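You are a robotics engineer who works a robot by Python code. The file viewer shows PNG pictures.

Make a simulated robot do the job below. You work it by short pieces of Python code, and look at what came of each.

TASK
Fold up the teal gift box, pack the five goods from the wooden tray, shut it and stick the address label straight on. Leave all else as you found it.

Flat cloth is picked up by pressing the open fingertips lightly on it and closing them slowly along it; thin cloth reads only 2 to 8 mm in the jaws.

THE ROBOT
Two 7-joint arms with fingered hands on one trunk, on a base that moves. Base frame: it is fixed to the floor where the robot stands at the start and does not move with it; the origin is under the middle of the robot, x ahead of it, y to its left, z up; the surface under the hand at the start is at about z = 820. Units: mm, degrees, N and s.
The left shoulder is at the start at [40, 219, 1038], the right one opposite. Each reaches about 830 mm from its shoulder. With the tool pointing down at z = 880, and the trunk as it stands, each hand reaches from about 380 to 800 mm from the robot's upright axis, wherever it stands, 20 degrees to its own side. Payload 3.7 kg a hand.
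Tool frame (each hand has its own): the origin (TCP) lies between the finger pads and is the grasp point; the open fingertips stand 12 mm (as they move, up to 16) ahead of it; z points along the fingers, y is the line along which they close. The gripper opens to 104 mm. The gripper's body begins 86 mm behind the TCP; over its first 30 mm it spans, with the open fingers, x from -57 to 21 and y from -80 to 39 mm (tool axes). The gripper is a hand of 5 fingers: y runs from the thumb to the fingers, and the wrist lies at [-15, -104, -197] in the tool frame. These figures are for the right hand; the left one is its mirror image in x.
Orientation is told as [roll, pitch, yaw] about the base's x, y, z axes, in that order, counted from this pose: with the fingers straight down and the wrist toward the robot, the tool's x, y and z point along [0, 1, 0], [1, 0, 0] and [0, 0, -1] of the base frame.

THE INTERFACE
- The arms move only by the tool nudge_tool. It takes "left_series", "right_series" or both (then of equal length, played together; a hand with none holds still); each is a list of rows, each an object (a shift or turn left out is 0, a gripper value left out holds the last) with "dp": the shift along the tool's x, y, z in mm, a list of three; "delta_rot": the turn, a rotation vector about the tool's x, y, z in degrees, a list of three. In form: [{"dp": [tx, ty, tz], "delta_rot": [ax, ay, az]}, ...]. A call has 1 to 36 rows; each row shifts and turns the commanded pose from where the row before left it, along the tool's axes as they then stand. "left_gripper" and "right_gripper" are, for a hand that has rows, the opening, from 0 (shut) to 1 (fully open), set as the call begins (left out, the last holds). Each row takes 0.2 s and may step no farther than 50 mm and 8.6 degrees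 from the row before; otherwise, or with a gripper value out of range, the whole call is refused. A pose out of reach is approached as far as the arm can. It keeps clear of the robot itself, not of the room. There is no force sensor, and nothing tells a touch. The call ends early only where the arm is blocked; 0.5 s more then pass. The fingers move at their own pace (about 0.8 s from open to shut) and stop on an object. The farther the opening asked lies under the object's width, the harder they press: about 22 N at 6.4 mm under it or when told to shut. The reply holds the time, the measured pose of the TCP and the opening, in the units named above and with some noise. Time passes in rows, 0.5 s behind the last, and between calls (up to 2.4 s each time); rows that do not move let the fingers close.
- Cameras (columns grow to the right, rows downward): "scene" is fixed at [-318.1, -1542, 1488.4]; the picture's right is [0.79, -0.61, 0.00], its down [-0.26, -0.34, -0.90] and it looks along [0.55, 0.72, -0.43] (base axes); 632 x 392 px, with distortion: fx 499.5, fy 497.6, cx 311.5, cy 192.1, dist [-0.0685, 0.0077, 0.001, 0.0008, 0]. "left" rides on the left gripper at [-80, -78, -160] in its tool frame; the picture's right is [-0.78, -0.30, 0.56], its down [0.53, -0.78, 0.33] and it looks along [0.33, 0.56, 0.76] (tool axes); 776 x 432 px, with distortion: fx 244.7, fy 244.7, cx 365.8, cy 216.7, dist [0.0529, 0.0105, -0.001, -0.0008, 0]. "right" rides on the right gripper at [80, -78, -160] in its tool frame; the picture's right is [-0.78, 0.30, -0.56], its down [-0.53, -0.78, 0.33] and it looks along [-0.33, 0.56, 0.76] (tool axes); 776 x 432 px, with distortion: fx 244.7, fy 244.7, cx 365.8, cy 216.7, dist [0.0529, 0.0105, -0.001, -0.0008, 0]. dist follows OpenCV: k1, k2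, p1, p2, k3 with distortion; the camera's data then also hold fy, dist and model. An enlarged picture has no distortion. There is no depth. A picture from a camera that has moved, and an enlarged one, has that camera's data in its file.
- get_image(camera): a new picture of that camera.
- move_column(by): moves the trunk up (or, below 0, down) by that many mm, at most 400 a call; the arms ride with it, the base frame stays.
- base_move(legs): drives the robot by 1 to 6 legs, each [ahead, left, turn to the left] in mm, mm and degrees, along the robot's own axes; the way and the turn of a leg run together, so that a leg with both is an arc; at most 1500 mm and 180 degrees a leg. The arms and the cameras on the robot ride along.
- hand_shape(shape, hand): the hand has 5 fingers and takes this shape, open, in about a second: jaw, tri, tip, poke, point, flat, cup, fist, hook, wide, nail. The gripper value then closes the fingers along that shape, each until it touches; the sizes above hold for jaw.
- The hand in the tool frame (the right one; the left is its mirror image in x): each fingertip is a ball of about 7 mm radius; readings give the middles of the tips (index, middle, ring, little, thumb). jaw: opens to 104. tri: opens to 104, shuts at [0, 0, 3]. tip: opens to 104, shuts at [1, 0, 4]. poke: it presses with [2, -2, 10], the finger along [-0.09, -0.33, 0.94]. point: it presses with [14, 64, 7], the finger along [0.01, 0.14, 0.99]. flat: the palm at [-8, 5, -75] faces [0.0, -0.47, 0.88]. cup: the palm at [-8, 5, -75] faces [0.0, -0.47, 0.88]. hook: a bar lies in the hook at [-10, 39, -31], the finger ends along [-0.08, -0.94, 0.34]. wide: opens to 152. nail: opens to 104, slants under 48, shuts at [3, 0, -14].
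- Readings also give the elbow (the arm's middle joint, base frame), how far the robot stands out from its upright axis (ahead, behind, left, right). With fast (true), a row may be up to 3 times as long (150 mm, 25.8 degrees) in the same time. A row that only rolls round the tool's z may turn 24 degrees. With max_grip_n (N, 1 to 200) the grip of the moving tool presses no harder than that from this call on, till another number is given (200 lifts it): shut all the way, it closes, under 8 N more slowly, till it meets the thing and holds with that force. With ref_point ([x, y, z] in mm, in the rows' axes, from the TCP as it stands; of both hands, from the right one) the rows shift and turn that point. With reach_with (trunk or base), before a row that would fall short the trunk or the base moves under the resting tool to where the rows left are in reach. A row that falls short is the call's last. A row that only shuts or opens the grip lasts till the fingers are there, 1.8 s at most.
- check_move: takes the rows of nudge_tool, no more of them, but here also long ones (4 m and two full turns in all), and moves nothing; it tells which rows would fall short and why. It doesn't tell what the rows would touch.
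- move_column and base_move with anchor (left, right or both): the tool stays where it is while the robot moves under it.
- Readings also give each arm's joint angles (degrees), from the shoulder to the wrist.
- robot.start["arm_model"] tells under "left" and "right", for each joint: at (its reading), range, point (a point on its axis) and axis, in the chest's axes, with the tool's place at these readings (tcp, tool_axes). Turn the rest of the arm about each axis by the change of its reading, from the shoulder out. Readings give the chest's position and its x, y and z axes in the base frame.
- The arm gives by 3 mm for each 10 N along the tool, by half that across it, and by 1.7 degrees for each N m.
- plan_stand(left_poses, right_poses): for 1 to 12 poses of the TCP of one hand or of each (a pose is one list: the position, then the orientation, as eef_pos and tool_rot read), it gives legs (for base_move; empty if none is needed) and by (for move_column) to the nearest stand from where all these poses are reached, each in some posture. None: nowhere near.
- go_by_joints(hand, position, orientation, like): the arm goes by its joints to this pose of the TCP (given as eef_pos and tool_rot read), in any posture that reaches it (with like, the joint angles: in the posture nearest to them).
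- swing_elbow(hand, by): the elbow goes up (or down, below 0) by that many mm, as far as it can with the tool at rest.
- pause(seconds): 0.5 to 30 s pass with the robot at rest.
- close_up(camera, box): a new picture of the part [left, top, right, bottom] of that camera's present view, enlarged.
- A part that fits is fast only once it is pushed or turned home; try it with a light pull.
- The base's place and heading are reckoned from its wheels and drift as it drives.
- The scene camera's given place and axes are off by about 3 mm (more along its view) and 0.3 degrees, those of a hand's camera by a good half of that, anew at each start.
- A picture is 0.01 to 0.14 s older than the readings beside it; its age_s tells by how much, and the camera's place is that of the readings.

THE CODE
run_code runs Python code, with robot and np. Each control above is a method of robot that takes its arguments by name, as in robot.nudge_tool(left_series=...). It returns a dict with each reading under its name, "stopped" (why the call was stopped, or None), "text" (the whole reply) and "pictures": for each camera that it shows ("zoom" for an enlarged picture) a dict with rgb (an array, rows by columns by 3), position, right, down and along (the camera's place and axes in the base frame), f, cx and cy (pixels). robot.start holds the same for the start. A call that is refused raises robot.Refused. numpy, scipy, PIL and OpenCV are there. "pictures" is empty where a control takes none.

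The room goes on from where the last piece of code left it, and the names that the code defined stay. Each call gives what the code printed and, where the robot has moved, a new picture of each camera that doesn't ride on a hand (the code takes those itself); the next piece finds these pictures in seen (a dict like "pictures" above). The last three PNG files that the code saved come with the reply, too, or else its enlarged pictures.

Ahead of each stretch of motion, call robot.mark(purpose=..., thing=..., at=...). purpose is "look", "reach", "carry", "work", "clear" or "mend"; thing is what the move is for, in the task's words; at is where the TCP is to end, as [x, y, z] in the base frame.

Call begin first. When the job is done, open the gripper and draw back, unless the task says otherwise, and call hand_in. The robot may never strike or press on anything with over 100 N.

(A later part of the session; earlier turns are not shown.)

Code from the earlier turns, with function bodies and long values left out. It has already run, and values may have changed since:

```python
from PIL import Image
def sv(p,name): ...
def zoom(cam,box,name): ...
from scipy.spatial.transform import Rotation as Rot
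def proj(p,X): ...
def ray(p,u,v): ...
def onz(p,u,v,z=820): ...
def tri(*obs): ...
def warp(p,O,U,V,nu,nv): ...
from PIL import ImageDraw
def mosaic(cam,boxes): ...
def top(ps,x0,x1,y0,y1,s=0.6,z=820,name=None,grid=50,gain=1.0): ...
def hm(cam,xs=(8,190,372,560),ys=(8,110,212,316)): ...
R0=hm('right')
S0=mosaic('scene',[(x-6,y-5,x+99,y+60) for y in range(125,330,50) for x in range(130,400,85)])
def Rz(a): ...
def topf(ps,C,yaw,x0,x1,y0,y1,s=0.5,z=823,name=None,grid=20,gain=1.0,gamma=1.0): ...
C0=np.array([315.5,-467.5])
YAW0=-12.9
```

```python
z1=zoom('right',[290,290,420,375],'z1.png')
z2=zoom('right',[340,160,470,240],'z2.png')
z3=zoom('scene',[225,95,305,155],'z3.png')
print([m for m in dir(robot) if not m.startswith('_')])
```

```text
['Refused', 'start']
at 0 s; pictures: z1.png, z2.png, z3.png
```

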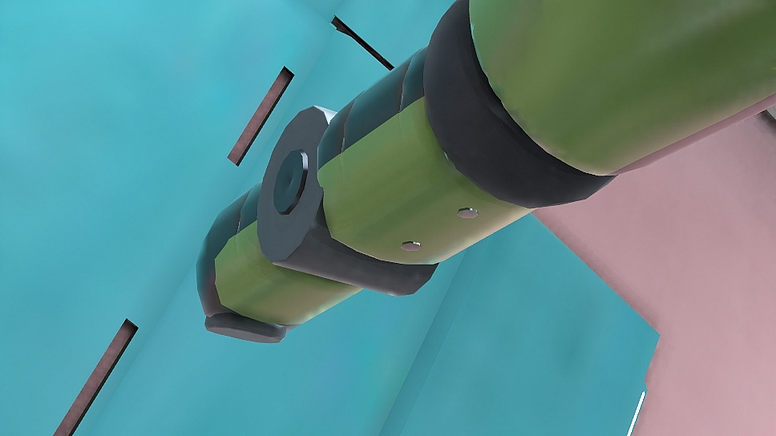

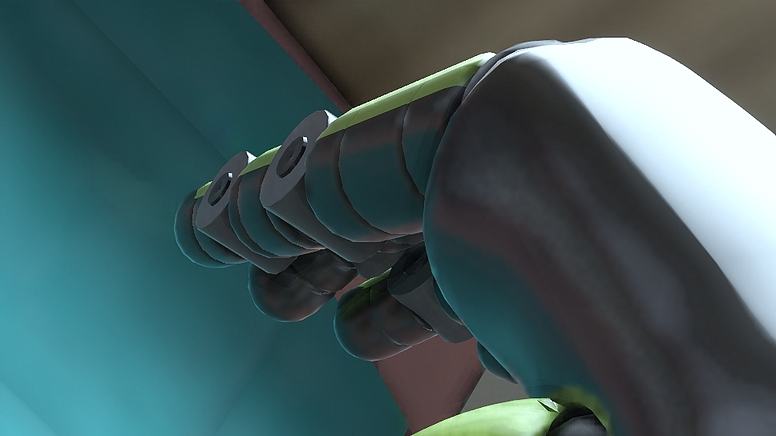

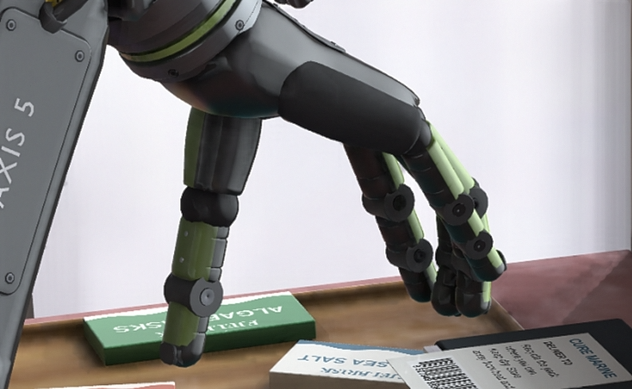

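```python
from scipy.optimize import least_squares
np.set_printoptions(suppress=True,precision=1,linewidth=160)
R00=np.array([[0,1,0],[1,0,0],[0,0,-1.]]).T
def rpy2R(r): return Rot.from_euler('xyz',r,degrees=True).as_matrix()@R00
def R2rpy(R): return Rot.from_matrix(R@R00.T).as_euler('xyz',degrees=True)
def rv(ax,a): 
    ax=np.asarray(ax,float); return Rot.from_rotvec(ax/np.linalg.norm(ax)*np.radians(a)).as_matrix()
AM=robot.start['arm_model']
def _rod(a,t):
    K=np.array([[0,-a[2],a[1]],[a[2],0,-a[0]],[-a[1],a[0],0]]); return np.eye(3)+np.sin(t)*K+(1-np.cos(t))*K@K
_M={h:dict(at=np.array(AM[h]['at']),P=np.array(AM[h]['point']),A=np.array([np.array(a)/np.linalg.norm(a) for a in AM[h]['axis']]),
     tcp=np.array(AM[h]['tcp']),T=Rot.from_matrix(np.array(AM[h]['tool_axes']).T).as_matrix(),rng=np.array(AM[h]['range'])) for h in AM}
def fk(h,q):
    m=_M[h];R=np.eye(3);t=np.zeros(3);pts=[];axs=[]
    for i in range(7):
        pts.append(R@m['P'][i]+t);axs.append(R@m['A'][i])
        Ri=_rod(m['A'][i],np.radians(q[i]-m['at'][i])); ti=m['P'][i]-Ri@m['P'][i]
        t=R@ti+t;R=R@Ri
    return R@m['tcp']+t,R@m['T'],np.array(pts),np.array(axs)
def ik(h,p,R,q0,it=60,w=0.15):
    m=_M[h];q=np.array(q0,float);lo,hi=m['rng'][:,0]+2,m['rng'][:,1]-2;mid=(lo+hi)/2
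    for k in range(it):
        pp,RR,pts,axs=fk(h,q)
        e=np.r_[p-pp,200*Rot.from_matrix(R@RR.T).as_rotvec()]
        J=np.vstack([np.cross(axs,pp-pts).T,200*axs.T])
        s=(q-mid)/((hi-lo)/2); W=np.diag(1/(1+20*np.abs(s)**12))
        Jp=W@J.T@np.linalg.inv(J@W@J.T+25*np.eye(6))
        g=-w*s**7 if k<it-10 else 0*s
        dq=Jp@e+(np.eye(7)-Jp@J)@g
        n=np.abs(dq).max()
        if n>0.3:dq*=0.3/n
        q=np.clip(q+np.degrees(dq),lo,hi)
    pp,RR,pts,axs=fk(h,q)
    err=np.linalg.norm(p-pp)+np.degrees(np.linalg.norm(Rot.from_matrix(R@RR.T).as_rotvec()))*3
    return q,err,pts
QL0=np.array(robot.start['left_joint angles']);QR0=np.array(robot.start['right_joint angles'])
# chest-frame reach survey for the right hand: box centre at distance D, trunk raised by H
for H in (0,100,180):
  for D in (420,480,540):
    out=[]
    for (u,v,z,r) in [(-160,-40,830,[0,0,0]),(0,-290,830,[0,0,90]),(0,-100,900,[0,0,90]),(120,-200,830,[0,0,90]),(240,-190,830,[0,0,90]),(0,0,830,[0,0,45]),(80,0,1050,[0,0,45]),(0,-290,830,[0,0,0])]:
        q,err,pts=ik('right',np.array([D+u,v,z-1037-H]),rpy2R(r),[18,60,20,100,60,-80,10])
        out.append(f"{err:4.0f}/{q[5]:4.0f}/{q[3]:3.0f}")
    print(H,D,' | '.join(out))
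```

```text
0 420   71/ -91/142 |    0/ -84/ 97 |    0/ -80/106 |    0/ -84/ 70 |   28/ -90/ 16 |    0/ -78/119 |    0/ -79/ 88 |    0/ -80/131
0 480    0/ -87/142 |    0/ -85/ 81 |    0/ -81/ 90 |    0/ -87/ 43 |   84/ -86/ 21 |    0/ -78/106 |    0/ -80/ 71 |    0/ -81/118
0 540    0/ -85/132 |    0/ -87/ 61 |    0/ -83/ 71 |   29/ -91/ 17 |  139/ -80/ 21 |    0/ -76/ 91 |    0/ -82/ 48 |    0/ -80/104
100 420   18/-100/142 |    0/ -81/ 93 |    0/ -77/106 |    0/ -81/ 65 |   36/ -83/  4 |    0/ -78/115 |    0/ -78/ 97 |    0/ -77/127
100 480    0/ -94/137 |    0/ -82/ 77 |    0/ -79/ 91 |    0/ -85/ 36 |   93/ -78/ 21 |    0/ -75/102 |    0/ -78/ 81 |    0/ -77/114
100 540    0/ -89/127 |    0/ -85/ 56 |    0/ -80/ 72 |   37/ -83/  4 |  148/ -72/ 21 |    0/ -71/ 87 |    0/ -78/ 61 |    0/ -75/101
180 420    0/ -85/134 |    0/ -79/ 86 |    0/ -76/102 |    0/ -80/ 56 |   53/ -75/  4 |    0/ -72/107 |    0/ -78/101 |    0/ -71/118
180 480    0/ -88/128 |    0/ -81/ 69 |    0/ -77/ 87 |    2/ -81/  8 |  110/ -70/ 22 |    0/ -68/ 95 |    0/ -77/ 85 |    0/ -70/107
180 540    0/ -90/119 |    0/ -84/ 45 |    0/ -78/ 67 |   54/ -76/  4 |  166/ -66/ 21 |    0/ -63/ 79 |    0/ -75/ 65 |    0/ -67/ 93
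at 0 s; pictures: none, as the robot has not moved
```

```python
from scipy.spatial.transform import Slerp
from scipy.interpolate import PchipInterpolator, CubicSpline
last=dict(robot.start); cmd={}
def sync(r,hs=('left','right')):
    for h in hs: cmd[h]=(np.array(r[h+'_eef_pos'],float),rpy2R(r[h+'_tool_rot']))
sync(robot.start)
BOX=dict(C=np.array([315.5,-467.5,820.]),yaw=-12.9)
def B(u,v,w): return BOX['C']+Rz(BOX['yaw'])@np.array([u,v,w],float)
def toB(X): return (np.asarray(X,float)-BOX['C'])@Rz(BOX['yaw'])
def BR(yaw=0,pitch=0,roll=0): return Rz(BOX['yaw'])@rpy2R([roll,pitch,yaw])
def drive(x,y,hd):
    global last
    x0,y0,h0=last['robot x, y, heading']; d=(Rz(-h0)@[x-x0,y-y0,0])[:2]; th=np.radians(hd-h0)
    if abs(th)>1e-3:
        A=np.array([[np.sin(th),-(1-np.cos(th))],[1-np.cos(th),np.sin(th)]])/th; d=np.linalg.solve(A,d)
    r=robot.base_move(legs=[[float(d[0]),float(d[1]),float(hd-h0)]]); last=r; sync(r); return r
T=B(-470,0,0);print(T)
robot.mark(purpose='reach',thing='teal gift box',at=[369,-526,1120])
r=drive(T[0],T[1],-12.9); print(r['text'])
r=robot.move_column(by=60); last=r; sync(r); print(r['text'])
```

```text
[-142.6 -362.6  820. ]
t: 3.3
left_eef_pos: [365.4, -520.7, 1061.4]
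left_tool_rot: [0.1, 0.2, -12.1]
left_width: 103.8
left_shape: jaw
left_fingertips: [[-6.3, 57.4, 3.0], [11.0, 58.4, 3.4], [28.0, 60.1, 0.0], [43.4, 56.3, -18.1], [-0.1, -59.0, 2.5]]
left_joint angles: [106.4, 3.9, -69.6, 73.6, 64.5, -101.1, 63.5]
left_elbow: [233.1, -217.7, 1131.6]
right_eef_pos: [61.7, -913.4, 1059.5]
right_tool_rot: [0.2, 0.1, -12.2]
right_width: 103.6
right_shape: jaw
right_fingertips: [[5.4, 57.8, 3.3], [-11.2, 58.9, 3.9], [-27.5, 59.1, 0.0], [-42.4, 57.3, -18.9], [0.4, -59.6, 2.2]]
right_joint angles: [18.1, 80.7, 40.4, 105.1, 86.6, -112.7, 9.7]
right_elbow: [-197.3, -899.2, 1009.3]
trunk travel left (down, up): [-275.0, 196.0]
robot x, y, heading: [-148.8, -361.9, -12.1]
stands out: [612.0, 409.0, 291.0, 595.0]
chest position: [-146.7, -363.9, 1036.6]
chest axes: [[0.9774, -0.2113, -0.001], [0.2113, 0.9774, 0.0024], [0.0004, -0.0026, 1.0]]
t: 4.6
left_eef_pos: [366.3, -520.0, 1119.6]
left_tool_rot: [0.1, 0.3, -12.1]
left_width: 103.8
left_shape: jaw
left_fingertips: [[-6.3, 57.4, 3.0], [11.0, 58.4, 3.4], [28.0, 60.1, 0.0], [43.4, 56.3, -18.1], [-0.1, -59.0, 2.5]]
left_joint angles: [106.2, 3.9, -69.5, 73.8, 64.4, -101.2, 63.6]
left_elbow: [234.5, -219.5, 1191.3]
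right_eef_pos: [60.9, -915.3, 1117.5]
right_tool_rot: [0.2, 0.1, -12.2]
right_width: 103.6
right_shape: jaw
right_fingertips: [[5.4, 57.8, 3.3], [-11.2, 58.9, 3.9], [-27.5, 59.1, 0.0], [-42.4, 57.3, -18.9], [0.4, -59.6, 2.2]]
right_joint angles: [18.1, 80.6, 40.4, 105.1, 86.5, -112.8, 9.6]
right_elbow: [-197.1, -898.7, 1065.9]
trunk travel left (down, up): [-335.0, 136.0]
robot x, y, heading: [-148.8, -361.9, -12.1]
stands out: [612.0, 382.0, 291.0, 596.0]
chest position: [-146.2, -365.0, 1097.5]
chest axes: [[0.9774, -0.2112, -0.0015], [0.2112, 0.9774, 0.0025], [0.0009, -0.0027, 1.0]]
at 5 s; pictures: scene
```

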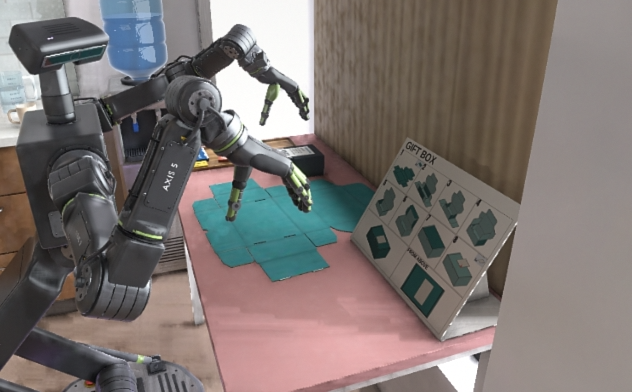

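```python
robot.mark(purpose='reach',thing='teal gift box',at=B(-160,-60,10).tolist())
r=robot.hand_shape(shape='nail',hand='right'); last=r
print(r['right_width'],r['right_fingertips'])
R1=hm('right');L1=hm('left')
_=topf(L1,C0,YAW0,-240,440,-340,700,s=0.7,name='a.png',gain=1.2)
_=topf(R1,C0,YAW0,-240,440,-500,340,s=0.7,name='b.png')
z3=zoom('scene',[195,115,335,235],'z3.png')
```

```text
102.8 [[1.7, 57.9, 2.8], [-9.2, -3.5, -45.6], [-25.0, -7.4, -51.6], [-35.6, -8.6, -54.7], [0.4, -59.6, 2.2]]
at 5 s; pictures: scene, a.png, b.png, z3.png
```

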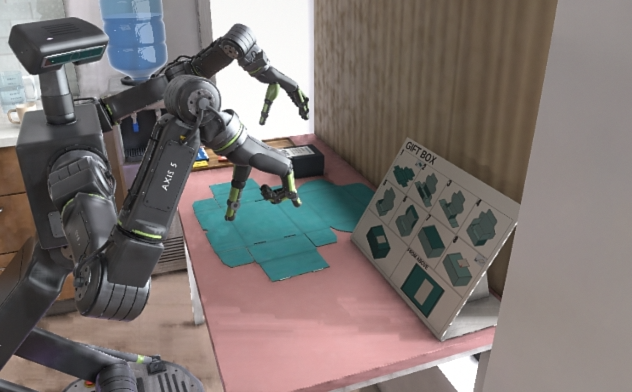

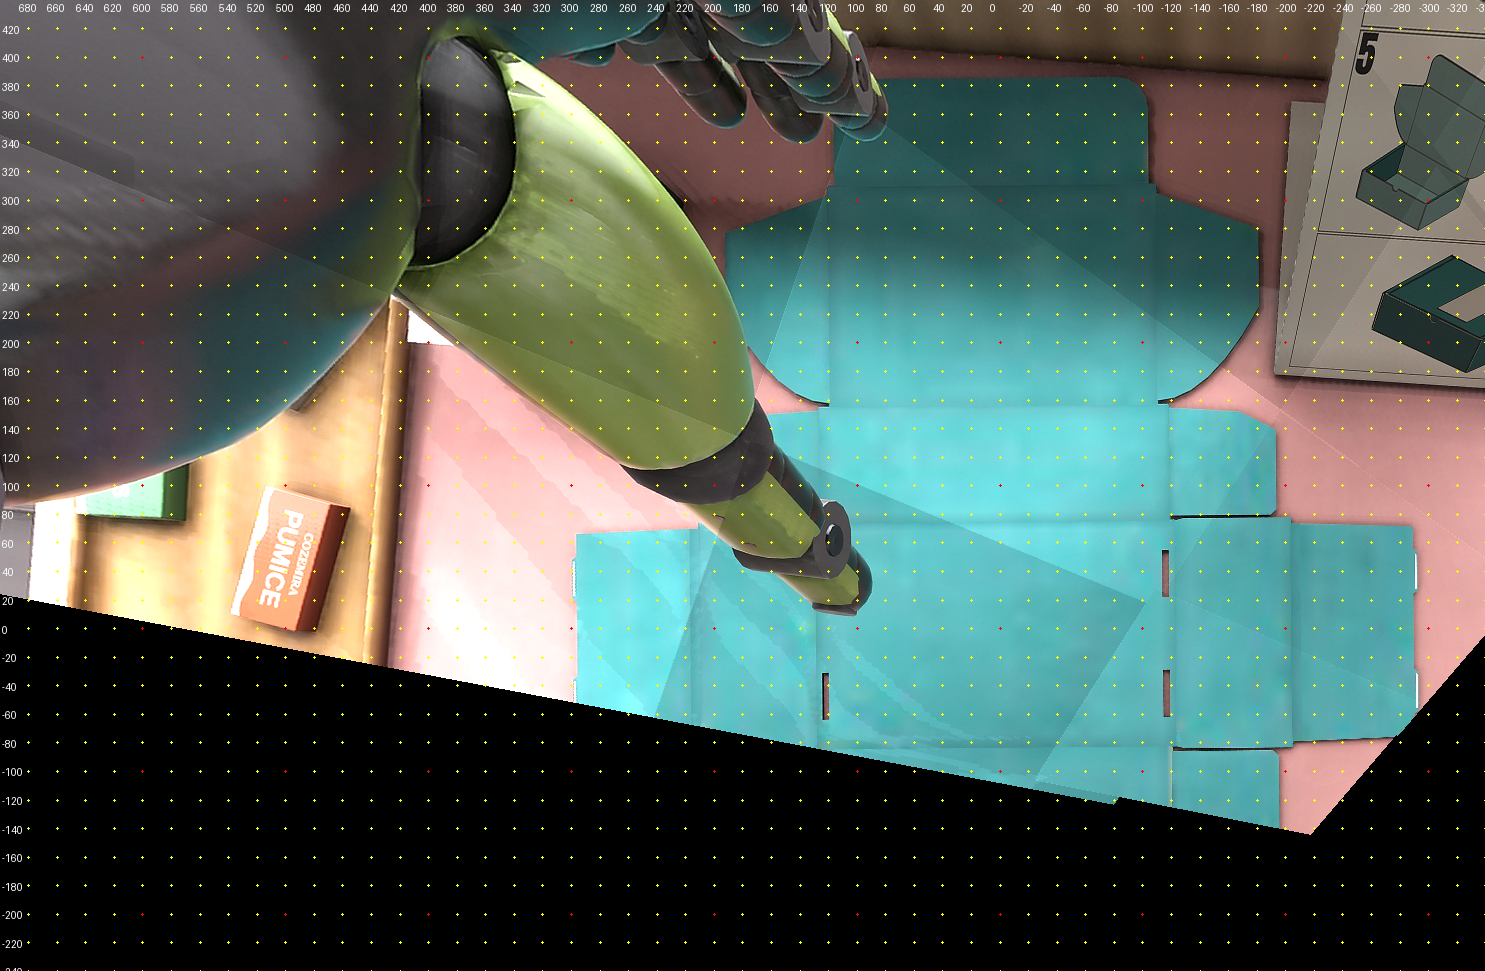

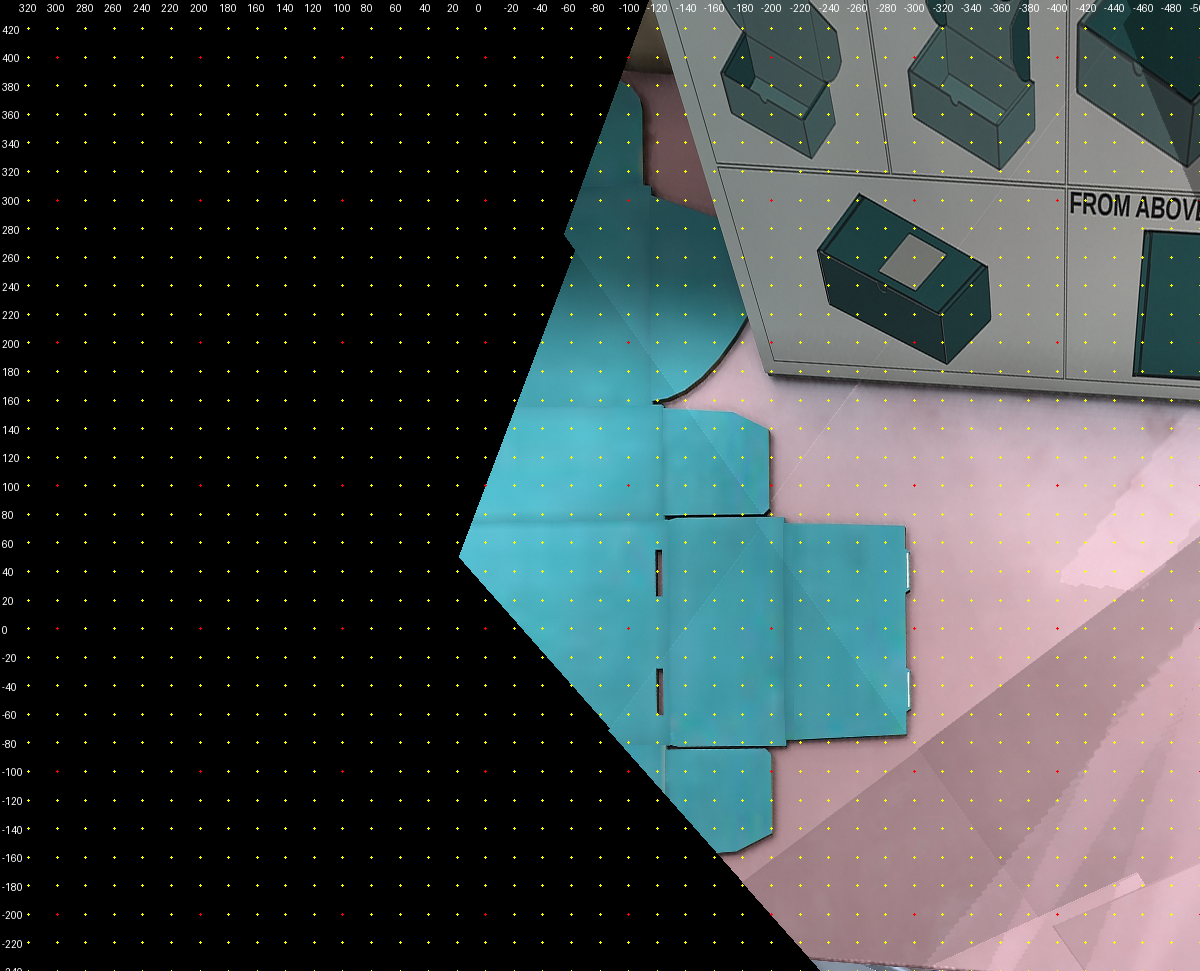

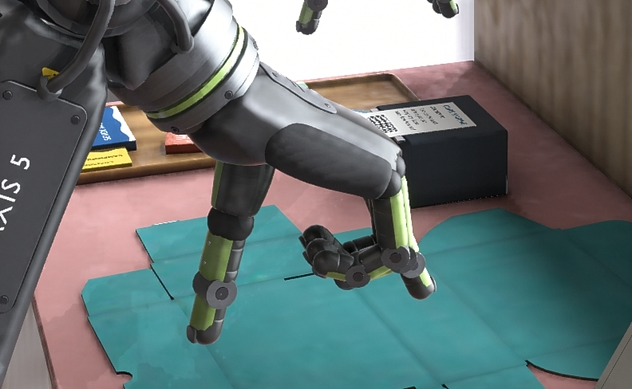

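```python
BOX['C']=B(-3.5,0.5,0); BOX['yaw']=-12.6
def ang(Ra,Rb): return np.degrees(np.linalg.norm(Rot.from_matrix(Ra.T@Rb).as_rotvec()))
def path(start,wps,step=40,dstep=7.5,n=None,smooth=True):
    """poses, one per row, through way points [(p,R),...]"""
    P=np.array([start[0]]+[w[0] for w in wps],float);Rs=[start[1]]+[w[1] for w in wps]
    c=[max(np.linalg.norm(P[i+1]-P[i])/step,ang(Rs[i],Rs[i+1])/dstep,1e-3) for i in range(len(wps))]
    t=np.r_[0,np.cumsum(c)]
    f=PchipInterpolator(t,P) if smooth and len(wps)>1 else (lambda s:np.stack([np.interp(s,t,P[:,k]) for k in range(3)],-1))
    sl=Slerp(t,Rot.from_matrix(np.array(Rs)))
    N=n or max(1,int(np.ceil(t[-1]-1e-6)))
    while True:
        s=np.minimum(np.linspace(0,t[-1],N+1),t[-1]);Q=f(s);M=sl(s).as_matrix()
        if np.linalg.norm(np.diff(Q,axis=0),axis=1).max()<49.5 and max(ang(M[i],M[i+1]) for i in range(N))<8.5: break
        N+=1
    return [(Q[i],M[i]) for i in range(1,N+1)]
def rows(start,poses):
    p,R=start;out=[]
    for q,S in poses:
        out.append({'dp':[round(float(x),3) for x in R.T@(q-p)],'delta_rot':[round(float(x),4) for x in np.degrees(Rot.from_matrix(R.T@S).as_rotvec())]});p,R=q,S
    return out
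def meas(h,r=None):
    r=r or last; return np.array(r[h+'_eef_pos'],float),rpy2R(r[h+'_tool_rot'])
def tips(h,r=None):
    r=r or last;p,R=meas(h,r); return toB(p+np.array(r[h+'_fingertips'])@R.T)
def status(hs=('left','right')):
    for h in hs:
        p,R=meas(h)
        print(h,'B',toB(p),'err',toB(p)-toB(cmd[h][0]),'rpy',R2rpy(Rz(-BOX['yaw'])@R),'aerr %.1f'%ang(R,cmd[h][1]),'w',last[h+'_width'],'q',np.array(last[h+'_joint angles']).round())
        t=tips(h);print('   index',t[0],'mid',t[1],'thumb',t[4],'| tool',last[h+'_fingertips'][0],last[h+'_fingertips'][4])
def go(L=None,R=None,lg=None,rg=None,quiet=False,**kw):
    global last
    n=max(len(L or []),len(R or []))
    seq={}
    for h,S,g in (('left',L,lg),('right',R,rg)):
        if S is None and g is not None: S=[cmd[h]]
        if S is not None: seq[h]=list(S)
    n=max(len(s) for s in seq.values())
    for h in seq: seq[h]+= [seq[h][-1]]*(n-len(seq[h]))
    for i in range(0,n,36):
        a=dict(kw)
        for h,g in (('left',lg),('right',rg)):
            if h in seq:
                a[h+'_series']=rows(cmd[h],seq[h][i:i+36])
                if g is not None and i==0: a[h+'_gripper']=float(g)
        r=robot.nudge_tool(**a); last=r
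        for h in seq: cmd[h]=seq[h][i:i+36][-1]
        if r['stopped']:
            print('STOPPED',r['stopped']); print(r['text']); status(); sync(r,tuple(seq)); raise RuntimeError('stopped')
    if not quiet: status(tuple(seq))
    return r
def chk(L=None,R=None):
    a={}
    n=max(len(L or []),len(R or []))
    for h,S in (('left',L),('right',R)):
        if S:
            S=list(S)+[S[-1]]*(n-len(S))
            if n>36: S=[S[i] for i in np.linspace(0,n-1,36).round().astype(int)]
            a[h+'_series']=rows(cmd[h],S)
    r=robot.check_move(**a); print(r['text'][:900]); return r
def both(wl,wr,**k):
    n=max(len(path(cmd['left'],wl,**k)),len(path(cmd['right'],wr,**k)))
    return path(cmd['left'],wl,n=n,**k),path(cmd['right'],wr,n=n,**k)
PL,PR=both([(B(20,62,45),BR(-90))],[(B(-200,-200,130),BR(0)),(B(-150,-60,35),BR(0))])
print(len(PL)); r=chk(PL,PR); print(r.keys())
```

```text
13
right hand would fall short: row 5, 6, 7, 8, 9, 10, 11, 12, 13 (row 5: joint 4 at its end (1 is at the shoulder); short by 11.0 mm and 0.0 degrees; another posture of the arm reaches the last pose; with reach_with the robot looks for a place from which the rows are in reach)
left fingertips at the last pose, as now bent (base frame): [[326.0, -465.0, 864.0], [343.0, -470.0, 863.0], [359.0, -474.0, 868.0], [374.0, -475.0, 887.0], [358.0, -352.0, 865.0]]
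right fingertips at the last pose, as now bent (base frame): [[208.0, -503.0, 853.0], [147.0, -499.0, 902.0], [139.0, -514.0, 908.0], [135.0, -524.0, 912.0], [94.0, -478.0, 854.0]]
dict_keys(['stopped', 'text', 'right hand would fall short', 'left fingertips at the last pose, as now bent (base frame)', 'right fingertips at the last pose, as now bent (base frame)', 'pictures'])
at 5 s; pictures: scene
```

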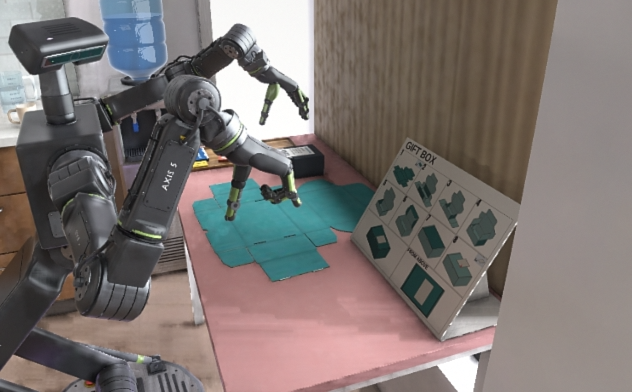

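```python
PL,PR=both([(B(20,62,45),BR(-90))],[(B(-110,-240,150),BR(0)),(B(-150,-55,40),BR(0))])
r=chk(PL,PR)
if 'fall short' not in r['text']:
    robot.mark(purpose='reach',thing='teal gift box: front wall',at=B(-150,-55,40).tolist())
    go(PL,PR,lg=0.65,rg=0.3)
    for c in ('left','right'):
        p=robot.get_image(camera=c)['pictures'][c]; sv(p,c+'.png')
    z3=zoom('scene',[160,150,300,280],'z3.png')
```

```text
right hand would fall short: row 8, 9, 10, 11, 12, 13 (row 8: joint 4 at its end (1 is at the shoulder); short by 18.0 mm and 0.0 degrees; another posture of the arm reaches the last pose; with reach_with the robot looks for a place from which the rows are in reach)
left fingertips at the last pose, as now bent (base frame): [[326.0, -465.0, 864.0], [343.0, -470.0, 863.0], [359.0, -474.0, 868.0], [374.0, -475.0, 887.0], [358.0, -352.0, 865.0]]
right fingertips at the last pose, as now bent (base frame): [[209.0, -498.0, 858.0], [147.0, -494.0, 907.0], [140.0, -509.0, 913.0], [136.0, -519.0, 917.0], [95.0, -473.0, 859.0]]
at 5 s; pictures: scene
```

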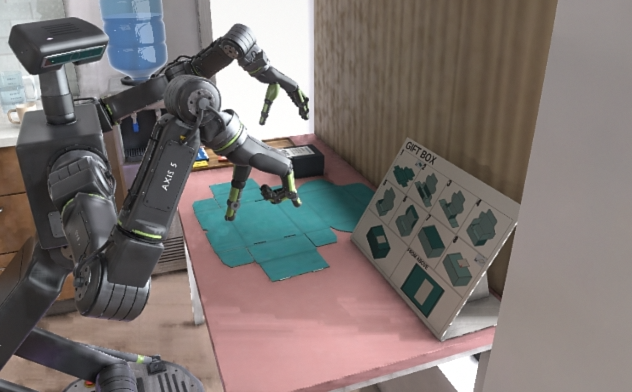

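```python
def chest(r=None):
    r=r or last; return np.array(r['chest position'],float),Rot.from_matrix(np.array(r['chest axes'],float)).as_matrix()
def ikB(h,p,R,q0=None,**k):
    c,A=chest(); q,e,pts=ik(h,A.T@(p-c),A.T@R,q0 if q0 is not None else last[h+'_joint angles'],**k); return q,e,toB(pts@A.T+c)
c,A=chest()
for h in ('left','right'):
    p,R,pts,_=fk(h,last[h+'_joint angles']); print(h,A@p+c-meas(h)[0])
q=last['right_joint angles']
for p,R in PR:
    q,e,pts=ikB('right',p,R,q); print(toB(p),q.round(),round(e,1),np.linalg.norm(pts[5]-pts[1]).round(),pts[3],pts[5])
for q4 in (120,130,136,140,144):
    _,_,pts,_=fk('right',[0,60,0,q4,0,0,0]);print(q4,np.linalg.norm(pts[5]-pts[1]))
```

```text
left [ 18.  227.8   3.6]
right [207.8 136.8   5.3]
[-135.7 -458.8  277.8] [ -64.   54.  129.  114.   94. -113.    8.] 11.4 368.0 [-379.3 -490.8  215.4] [-242.8 -476.4  474.7]
[-125.2 -424.4  258.1] [ -61.   54.  124.  122.   94. -112.   15.] 0.0 333.0 [-375.7 -489.1  205.9] [-229.3 -440.4  455.4]
[-116.3 -390.   238.3] [ -58.   54.  118.  129.   93. -110.   21.] 0.0 300.0 [-370.9 -487.4  197.3] [-220.5 -405.8  435.7]
[-109.5 -355.8  218.6] [ -56.   54.  112.  136.   92. -108.   28.] 0.0 267.0 [-363.4 -486.3  191.1] [-213.8 -371.4  415.9]
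[-105.5 -321.8  198.8] [ -54.   55.  106.  142.   90. -106.   36.] 1.8 237.0 [-353.2 -485.7  187.6] [-209.2 -338.4  396.5]
[-104.5 -288.2  179. ] [ -52.   57.  100.  142.   87. -104.   43.] 44.1 237.0 [-341.5 -485.4  186.1] [-191.7 -330.3  385.1]
[-107.3 -255.2  159.2] [ -50.   58.   92.  142.   83. -103.   51.] 87.7 237.0 [-329.9 -485.   185.9] [-173.4 -319.5  370.8]
[-113.7 -222.6  139.4] [ -49.   60.   83.  142.   77. -102.   60.] 133.4 237.0 [-317.4 -484.7  187.4] [-154.2 -304.9  352.1]
[-120.6 -189.8  119.6] [ -48.   64.   72.  142.   70. -102.   70.] 178.9 237.0 [-297.1 -484.5  195.3] [-132.9 -280.2  327.1]
[-127.7 -156.6   99.7] [ -46.   73.   57.  142.   61. -102.   84.] 220.2 237.0 [-258.1 -481.6  218.9] [-113.8 -238.6  297.8]
[-135.  -123.    79.8] [-23.  91.  22. 142.  54. -99. 104.] 249.5 237.0 [-190.6 -460.1  285.7] [-106.1 -179.2  278. ]
[-142.4  -89.2   59.9] [-37. 125.  30. 142.  54. -85. 134.] 256.9 237.0 [-120.5 -359.1  419.6] [-120.4 -100.3  281.5]
[-150.  -55.   40.] [-59. 143.  46. 142.  54. -91. 150.] 187.2 237.0 [ -57.7 -248.5  400.9] [-165.9  -29.3  238.6]
120 340.24728439386564
130 294.837524433327
136 266.5221025017425
140 247.2518827362947
144 227.69850634039975
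at 5 s; pictures: none, as the robot has not moved
```

```python
def chest(r=None):
    r=r or last; return np.array(r['chest position'],float),Rot.from_matrix(np.array(r['chest axes'],float).T).as_matrix()
c,A=chest()
for h in ('left','right'):
    p,R,pts,_=fk(h,last[h+'_joint angles']); print(h,A@p+c-meas(h)[0])
PL,PR=both([(B(20,70,45),BR(-90))],[(B(-75,-240,150),BR(0)),(B(-100,-120,85),BR(0)),(B(-150,-28,40),BR(0))])
r=chk(PL,PR)
if 'fall short' not in r['text']:
    robot.mark(purpose='reach',thing='teal gift box: front wall',at=B(-150,-28,40).tolist())
    go(PL,PR,lg=0.6,rg=0.3)
    for c in ('left','right'):
        p=robot.get_image(camera=c)['pictures'][c]; sv(p,c+'.png')
    z3=zoom('scene',[160,150,300,280],'z3.png')
```

```text
left [0.8 2.5 2.5]
right [0.4 2.4 2.2]
every row is in reach
left fingertips at the last pose, as now bent (base frame): [[328.0, -457.0, 864.0], [344.0, -462.0, 863.0], [361.0, -467.0, 868.0], [376.0, -467.0, 887.0], [359.0, -344.0, 865.0]]
right fingertips at the last pose, as now bent (base frame): [[215.0, -471.0, 858.0], [153.0, -468.0, 907.0], [146.0, -482.0, 913.0], [142.0, -493.0, 917.0], [101.0, -447.0, 859.0]]
left B [19.3 70.2 46.5] err [-0.7  0.2  1.5] rpy [  0.   -0.2 -90.2] aerr 0.3 w 61.5 q [ 70.  33. -66.  87.  97. -74. -43.]
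   index [12.8 32.3 43.1] mid [30.7 32.7 43.2] thumb [ 20.1 108.4  42.8] | tool [-6.4, 38.0, 3.5] [0.6, -38.2, 3.6]
right B [-152.3  -24.5   41.2] err [-2.3  3.5  1.2] rpy [-0.1  0.1 -0.3] aerr 0.3 w 31.4 q [  74.   19.  -87.  139.   42. -116.  108.]
   index [-129.6  -22.1   55.4] mid [-155.8  -33.6   88.7] thumb [-176.2  -22.1   56.5] | tool [2.5, 22.7, -14.2] [2.2, -23.9, -15.3]
at 10 s; pictures: scene, left.png, right.png, z3.png
```

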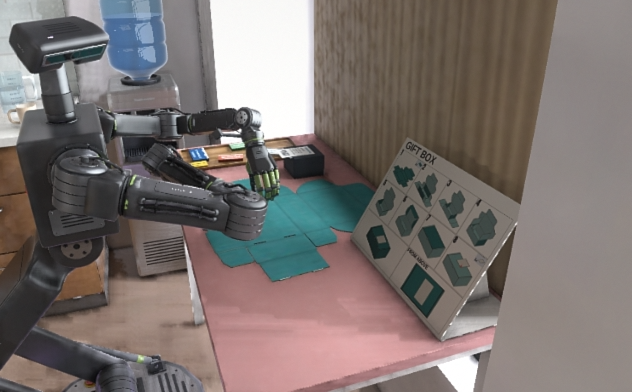

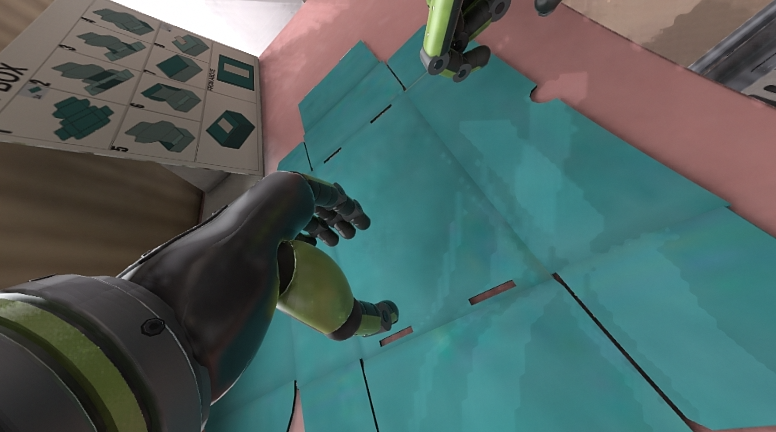

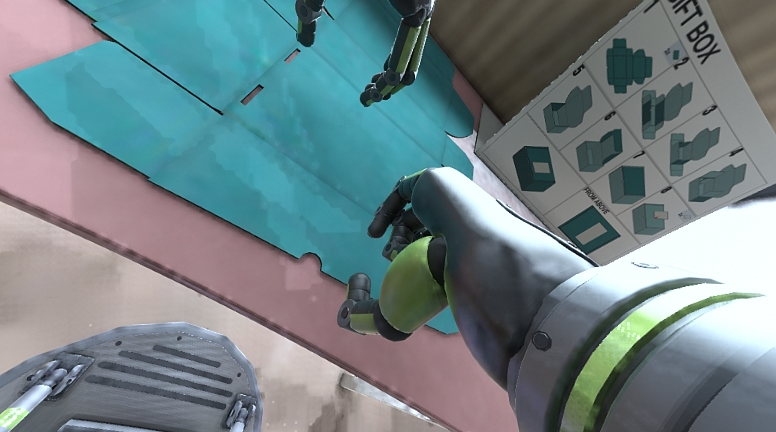

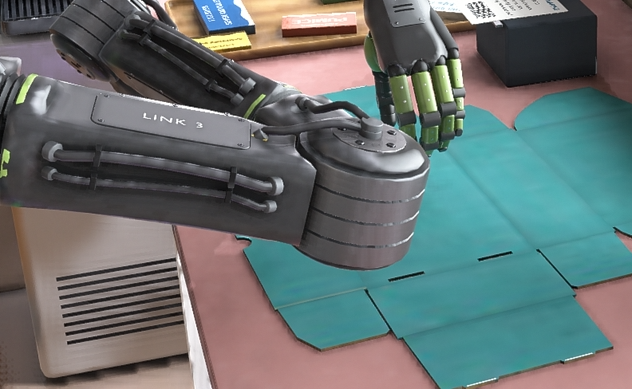

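```python
print(last['right_elbow'],toB(last['right_elbow']),toB(last['left_elbow']))
z1=zoom('right',[290,240,430,350],'z1.png')
R2=hm('right');L2=hm('left')
_=topf(L2,BOX['C'],BOX['yaw'],-240,200,-320,320,s=0.5,name='a.png',gain=1.2)
_=topf(R2,BOX['C'],BOX['yaw'],-240,200,-320,320,s=0.5,name='b.png')
```

```text
[111.8, -730.8, 1012.4] [-137.9 -301.9  192.4] [-171.5  376.   192.8]
at 10 s; pictures: z1.png, a.png, b.png
```

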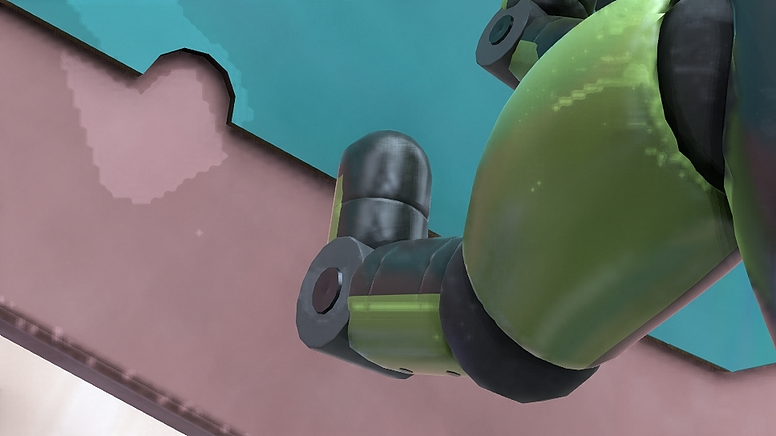

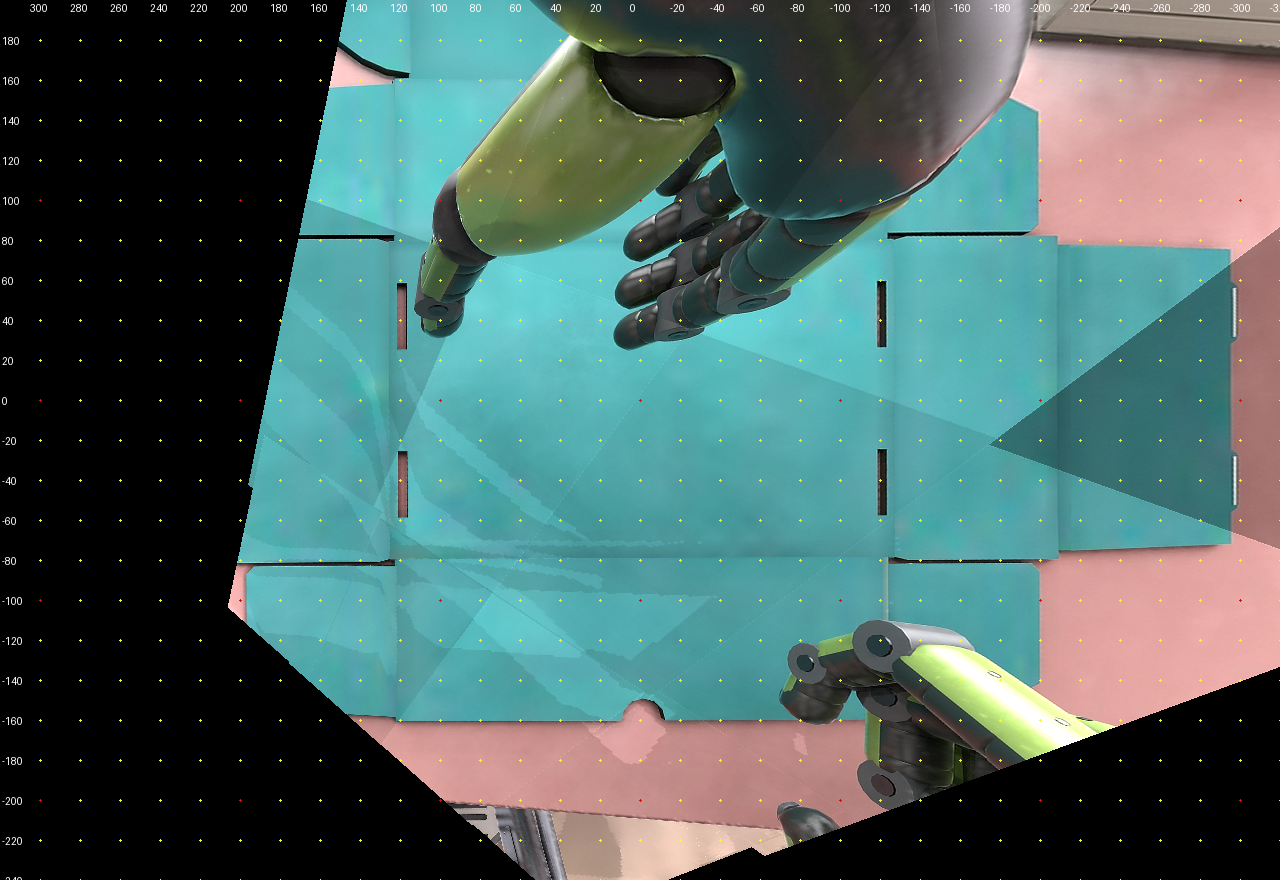

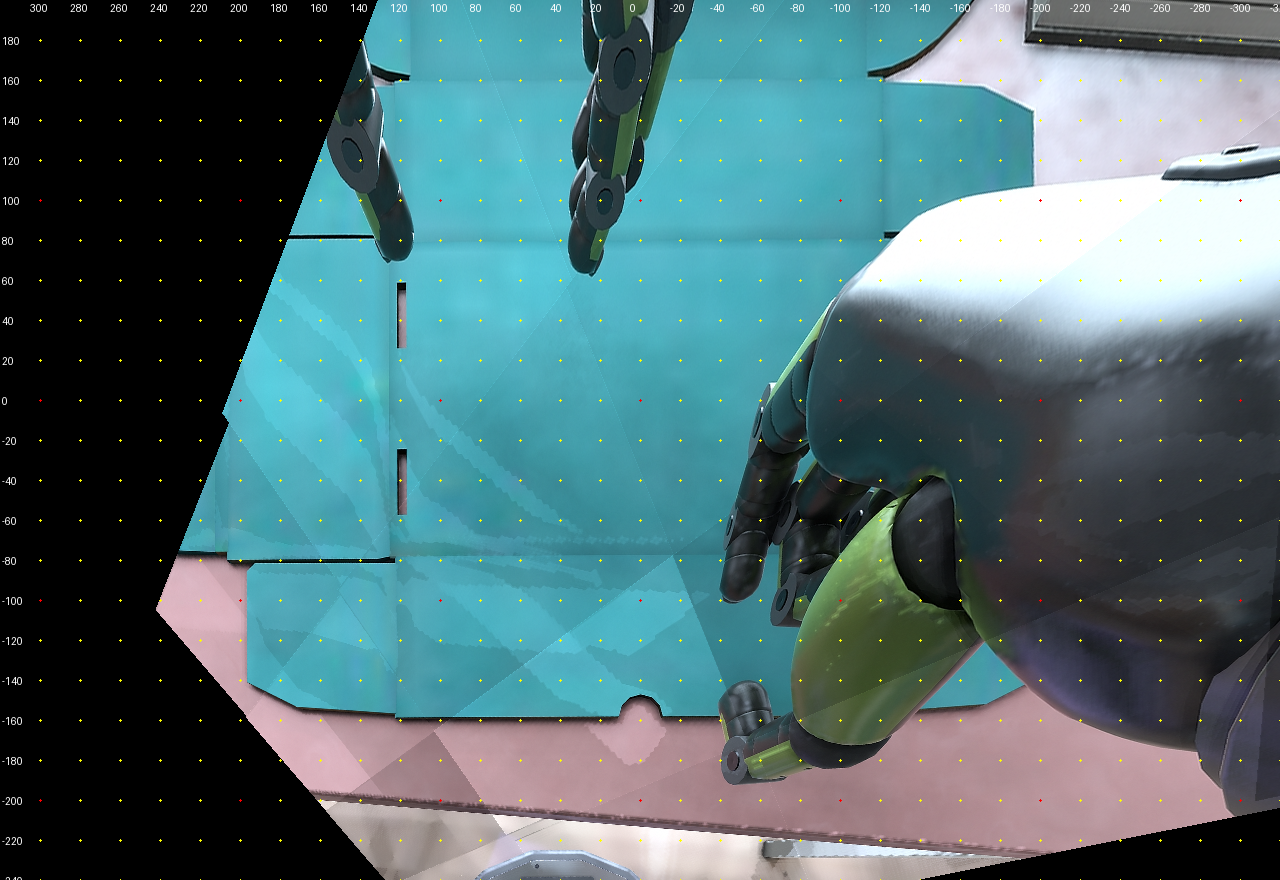

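```python
def toolpt(h,p,u,v,x):
    P,R=meas(h);o,d=ray(p,u,v);o=R.T@(o-P);d=R.T@d;return o+d*(x-o[0])/d[0]
print('tip',toolpt('right',z1,386,172,2.2))
print('hub',toolpt('right',z1,327,290,2.2+9.5))
print('hub rim',[toolpt('right',z1,u,v,2.2+9) for u,v in [(345,237),(303,343),(297,312),(365,262),(310,270)]])
P,R=meas('right');print(proj(z1,P+R@np.array(last['right_fingertips'][4])),proj(z1,P+R@np.array(last['right_fingertips'][0])))
z2=zoom('left',[400,0,600,100],'z2.png')
```

```text
tip [  2.2 -19.5 -15.9]
hub [ 11.7 -44.2 -28.1]
hub rim [array([ 11.2, -35.9, -27. ]), array([ 11.2, -51.5, -25.5]), array([ 11.2, -47. , -20.2]), array([ 11.2, -40.3, -35.4]), array([ 11.2, -40.6, -19.5])]
[376.  196.4] [447.  -27.3]
at 10 s; pictures: z2.png
```

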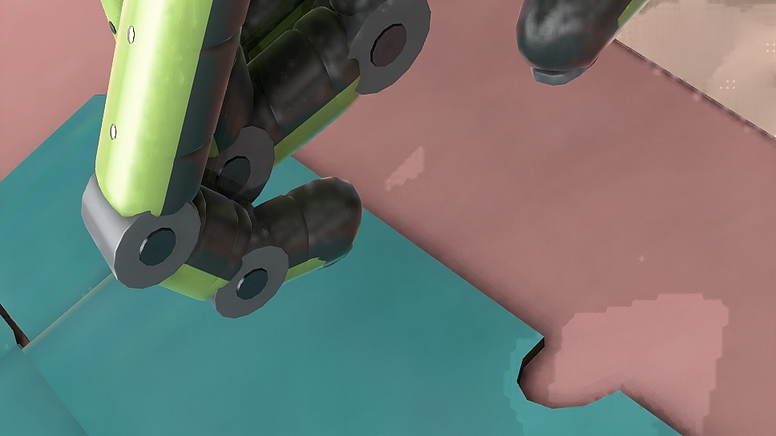

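```python
TH=np.array([2.2,-23.9,-15.3])
def at(tip,X,R): return (np.asarray(X)-R@tip,R)
Rs=BR(0,-6)
test=[at(TH,B(-172,-28,9),Rs),at(TH,B(-155,-28,9),Rs),at(TH,B(-130,-28,60),Rs),at(TH,B(-50,-28,70),Rs)]
for q0 in (last['right_joint angles'],[74,70,-60,139,80,-90,108]):
  q=q0
  for p,R in test:
    q,e,pts=ikB('right',p,R,q); print(toB(p),q.round(),round(e,1),np.linalg.norm(pts[5]-pts[1]).round(),pts[3])
_=chk(None,path(cmd['right'],test))
```

```text
[-146.6  -30.2   -3.7] [  96.   12. -120.  139.   39.  -97.  134.] 0.0 251.0 [-115.5 -263.   301.7]
[-129.6  -30.2   -3.7] [  94.   16. -118.  137.   38.  -95.  129.] 0.0 262.0 [-118.1 -279.8  293.6]
[-104.6  -30.2   47.3] [ 103.   19. -113.  136.   48.  -90.  123.] 0.0 266.0 [-128.7 -298.1  342.3]
[-24.6 -30.2  57.3] [  97.   25. -105.  123.   46.  -85.  104.] 0.0 329.0 [-134.5 -330.4  310.1]
[-146.6  -30.2   -3.7] [  96.   12. -120.  139.   39.  -97.  134.] 0.0 251.0 [-115.5 -263.   301.7]
[-129.6  -30.2   -3.7] [  94.   16. -118.  137.   38.  -95.  129.] 0.0 262.0 [-118.1 -279.8  293.6]
[-104.6  -30.2   47.3] [ 103.   19. -113.  136.   48.  -90.  123.] 0.0 266.0 [-128.7 -298.1  342.3]
[-24.6 -30.2  57.3] [  97.   25. -105.  123.   46.  -85.  104.] 0.0 329.0 [-134.5 -330.4  310.1]
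every row is in reach
right fingertips at the last pose, as now bent (base frame): [[301.0, -492.0, 895.0], [270.0, -496.0, 925.0], [262.0, -511.0, 932.0], [258.0, -521.0, 939.0], [256.0, -482.0, 891.0]]
at 10 s; pictures: scene
```

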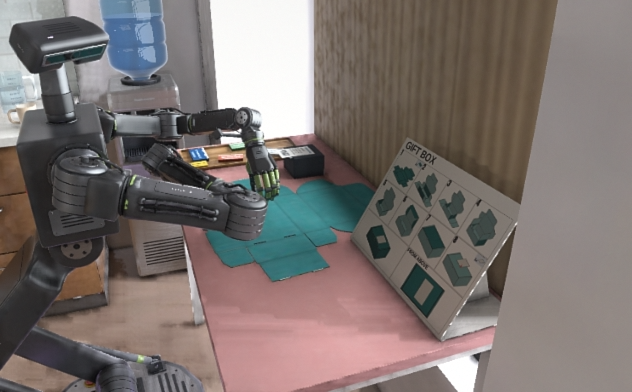

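```python
robot.mark(purpose='reach',thing='teal gift box: front wall',at=at(TH,B(-171,-30,10),Rs)[0].tolist())
PL=path(cmd['left'],[(B(20,70,19),BR(-90))],n=2); PL+=path(PL[-1],[(B(20,70,11),BR(-90))],n=2)
PR=path(cmd['right'],[at(TH,B(-171,-30,20),Rs)],n=2); PR+=path(PR[-1],[at(TH,B(-171,-30,9.5),Rs)],n=2)
go(PL,PR)
z1=zoom('right',[290,240,430,350],'z1.png')
z2=zoom('left',[440,30,600,130],'z2.png')
```

```text
left B [20.8 70.  15.1] err [ 0.8 -0.   4.1] rpy [  0.2  -0.1 -90.1] aerr 0.2 w 61.5 q [ 67.  33. -67.  86.  95. -71. -44.]
   index [14.4 32.  11.6] mid [32.3 32.4 11.8] thumb [ 21.5 108.2  11.4] | tool [-6.4, 38.0, 3.5] [0.6, -38.2, 3.6]
right B [-146.9  -28.9   -1.5] err [-1.3  3.3  1.7] rpy [-0.2 -6.2 -0.1] aerr 0.3 w 31.4 q [  80.   18. -106.  139.   32. -109.  119.]
   index [-125.9  -26.4   15.1] mid [-155.6  -37.9   45.4] thumb [-172.3  -26.6   11.1] | tool [2.5, 22.7, -14.2] [2.2, -23.9, -15.3]
at 11 s; pictures: scene, z1.png, z2.png
```

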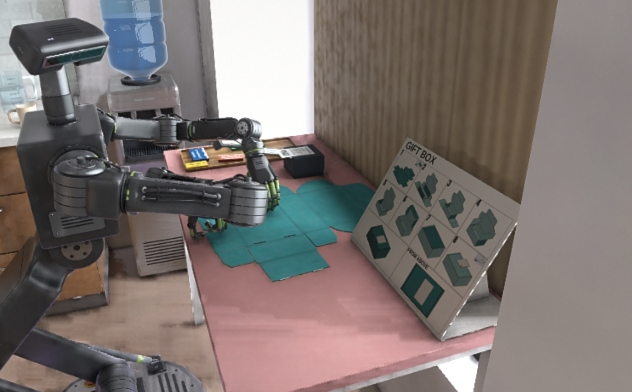

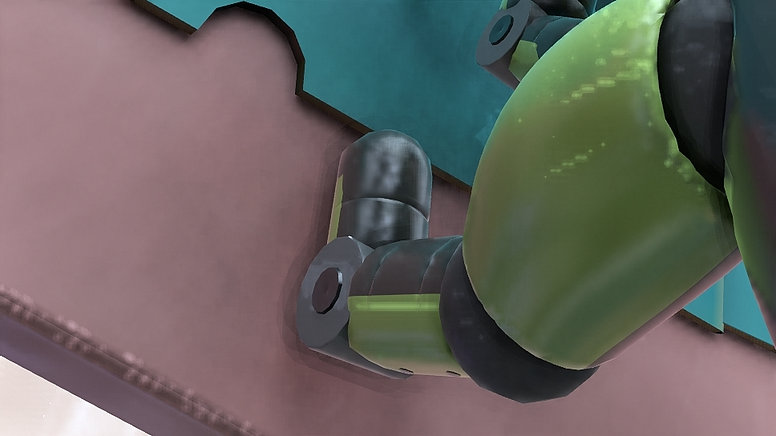

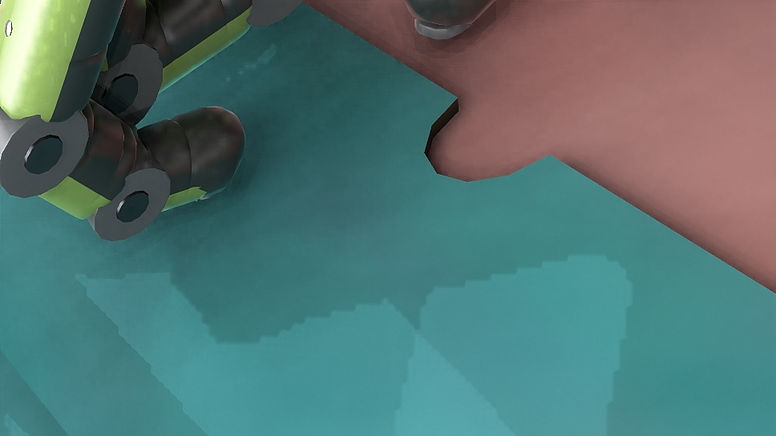

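```python
def rebias(h,e): cmd[h]=(cmd[h][0]+Rz(BOX['yaw'])@np.array(e,float),cmd[h][1])
rebias('right',[-1.6,3.4,1.2]); rebias('left',[0,0,1.5])
robot.mark(purpose='work',thing='teal gift box: front wall',at=at(TH,B(-157,-27,8.5),Rs)[0].tolist())
PR=[at(TH,B(u,-27,w),Rs) for u,w in [(-170,8.5),(-166,8.5),(-163,8.5),(-160,8.5),(-157,8.5)]]
go(None,PR); status(['left'])
z1=zoom('right',[290,240,430,350],'z1.png')
z2=zoom('left',[440,10,600,110],'z2.png')
z3=zoom('scene',[175,195,280,275],'z3.png')
```

```text
right B [-133.1  -31.3   -5.4] err [-1.5 -2.1 -1.2] rpy [-0.2 -6.1 -0.1] aerr 0.3 w 31.5 q [  81.   20. -106.  137.   32. -105.  117.]
   index [-112.   -28.7   11.1] mid [-141.6  -40.3   41.5] thumb [-158.5  -29.     7.3] | tool [2.5, 22.7, -14.2] [2.2, -23.9, -15.3]
left B [20.7 70.1 14.9] err [0.7 0.1 2.4] rpy [  0.2  -0.1 -90. ] aerr 0.2 w 60.8 q [ 67.  33. -67.  86.  95. -71. -45.]
   index [14.6 31.8 11.4] mid [32.2 32.6 11.6] thumb [ 21.3 108.3  11.2] | tool [-6.1, 38.3, 3.5] [0.6, -38.2, 3.6]
at 13 s; pictures: scene, z1.png, z2.png, z3.png
```

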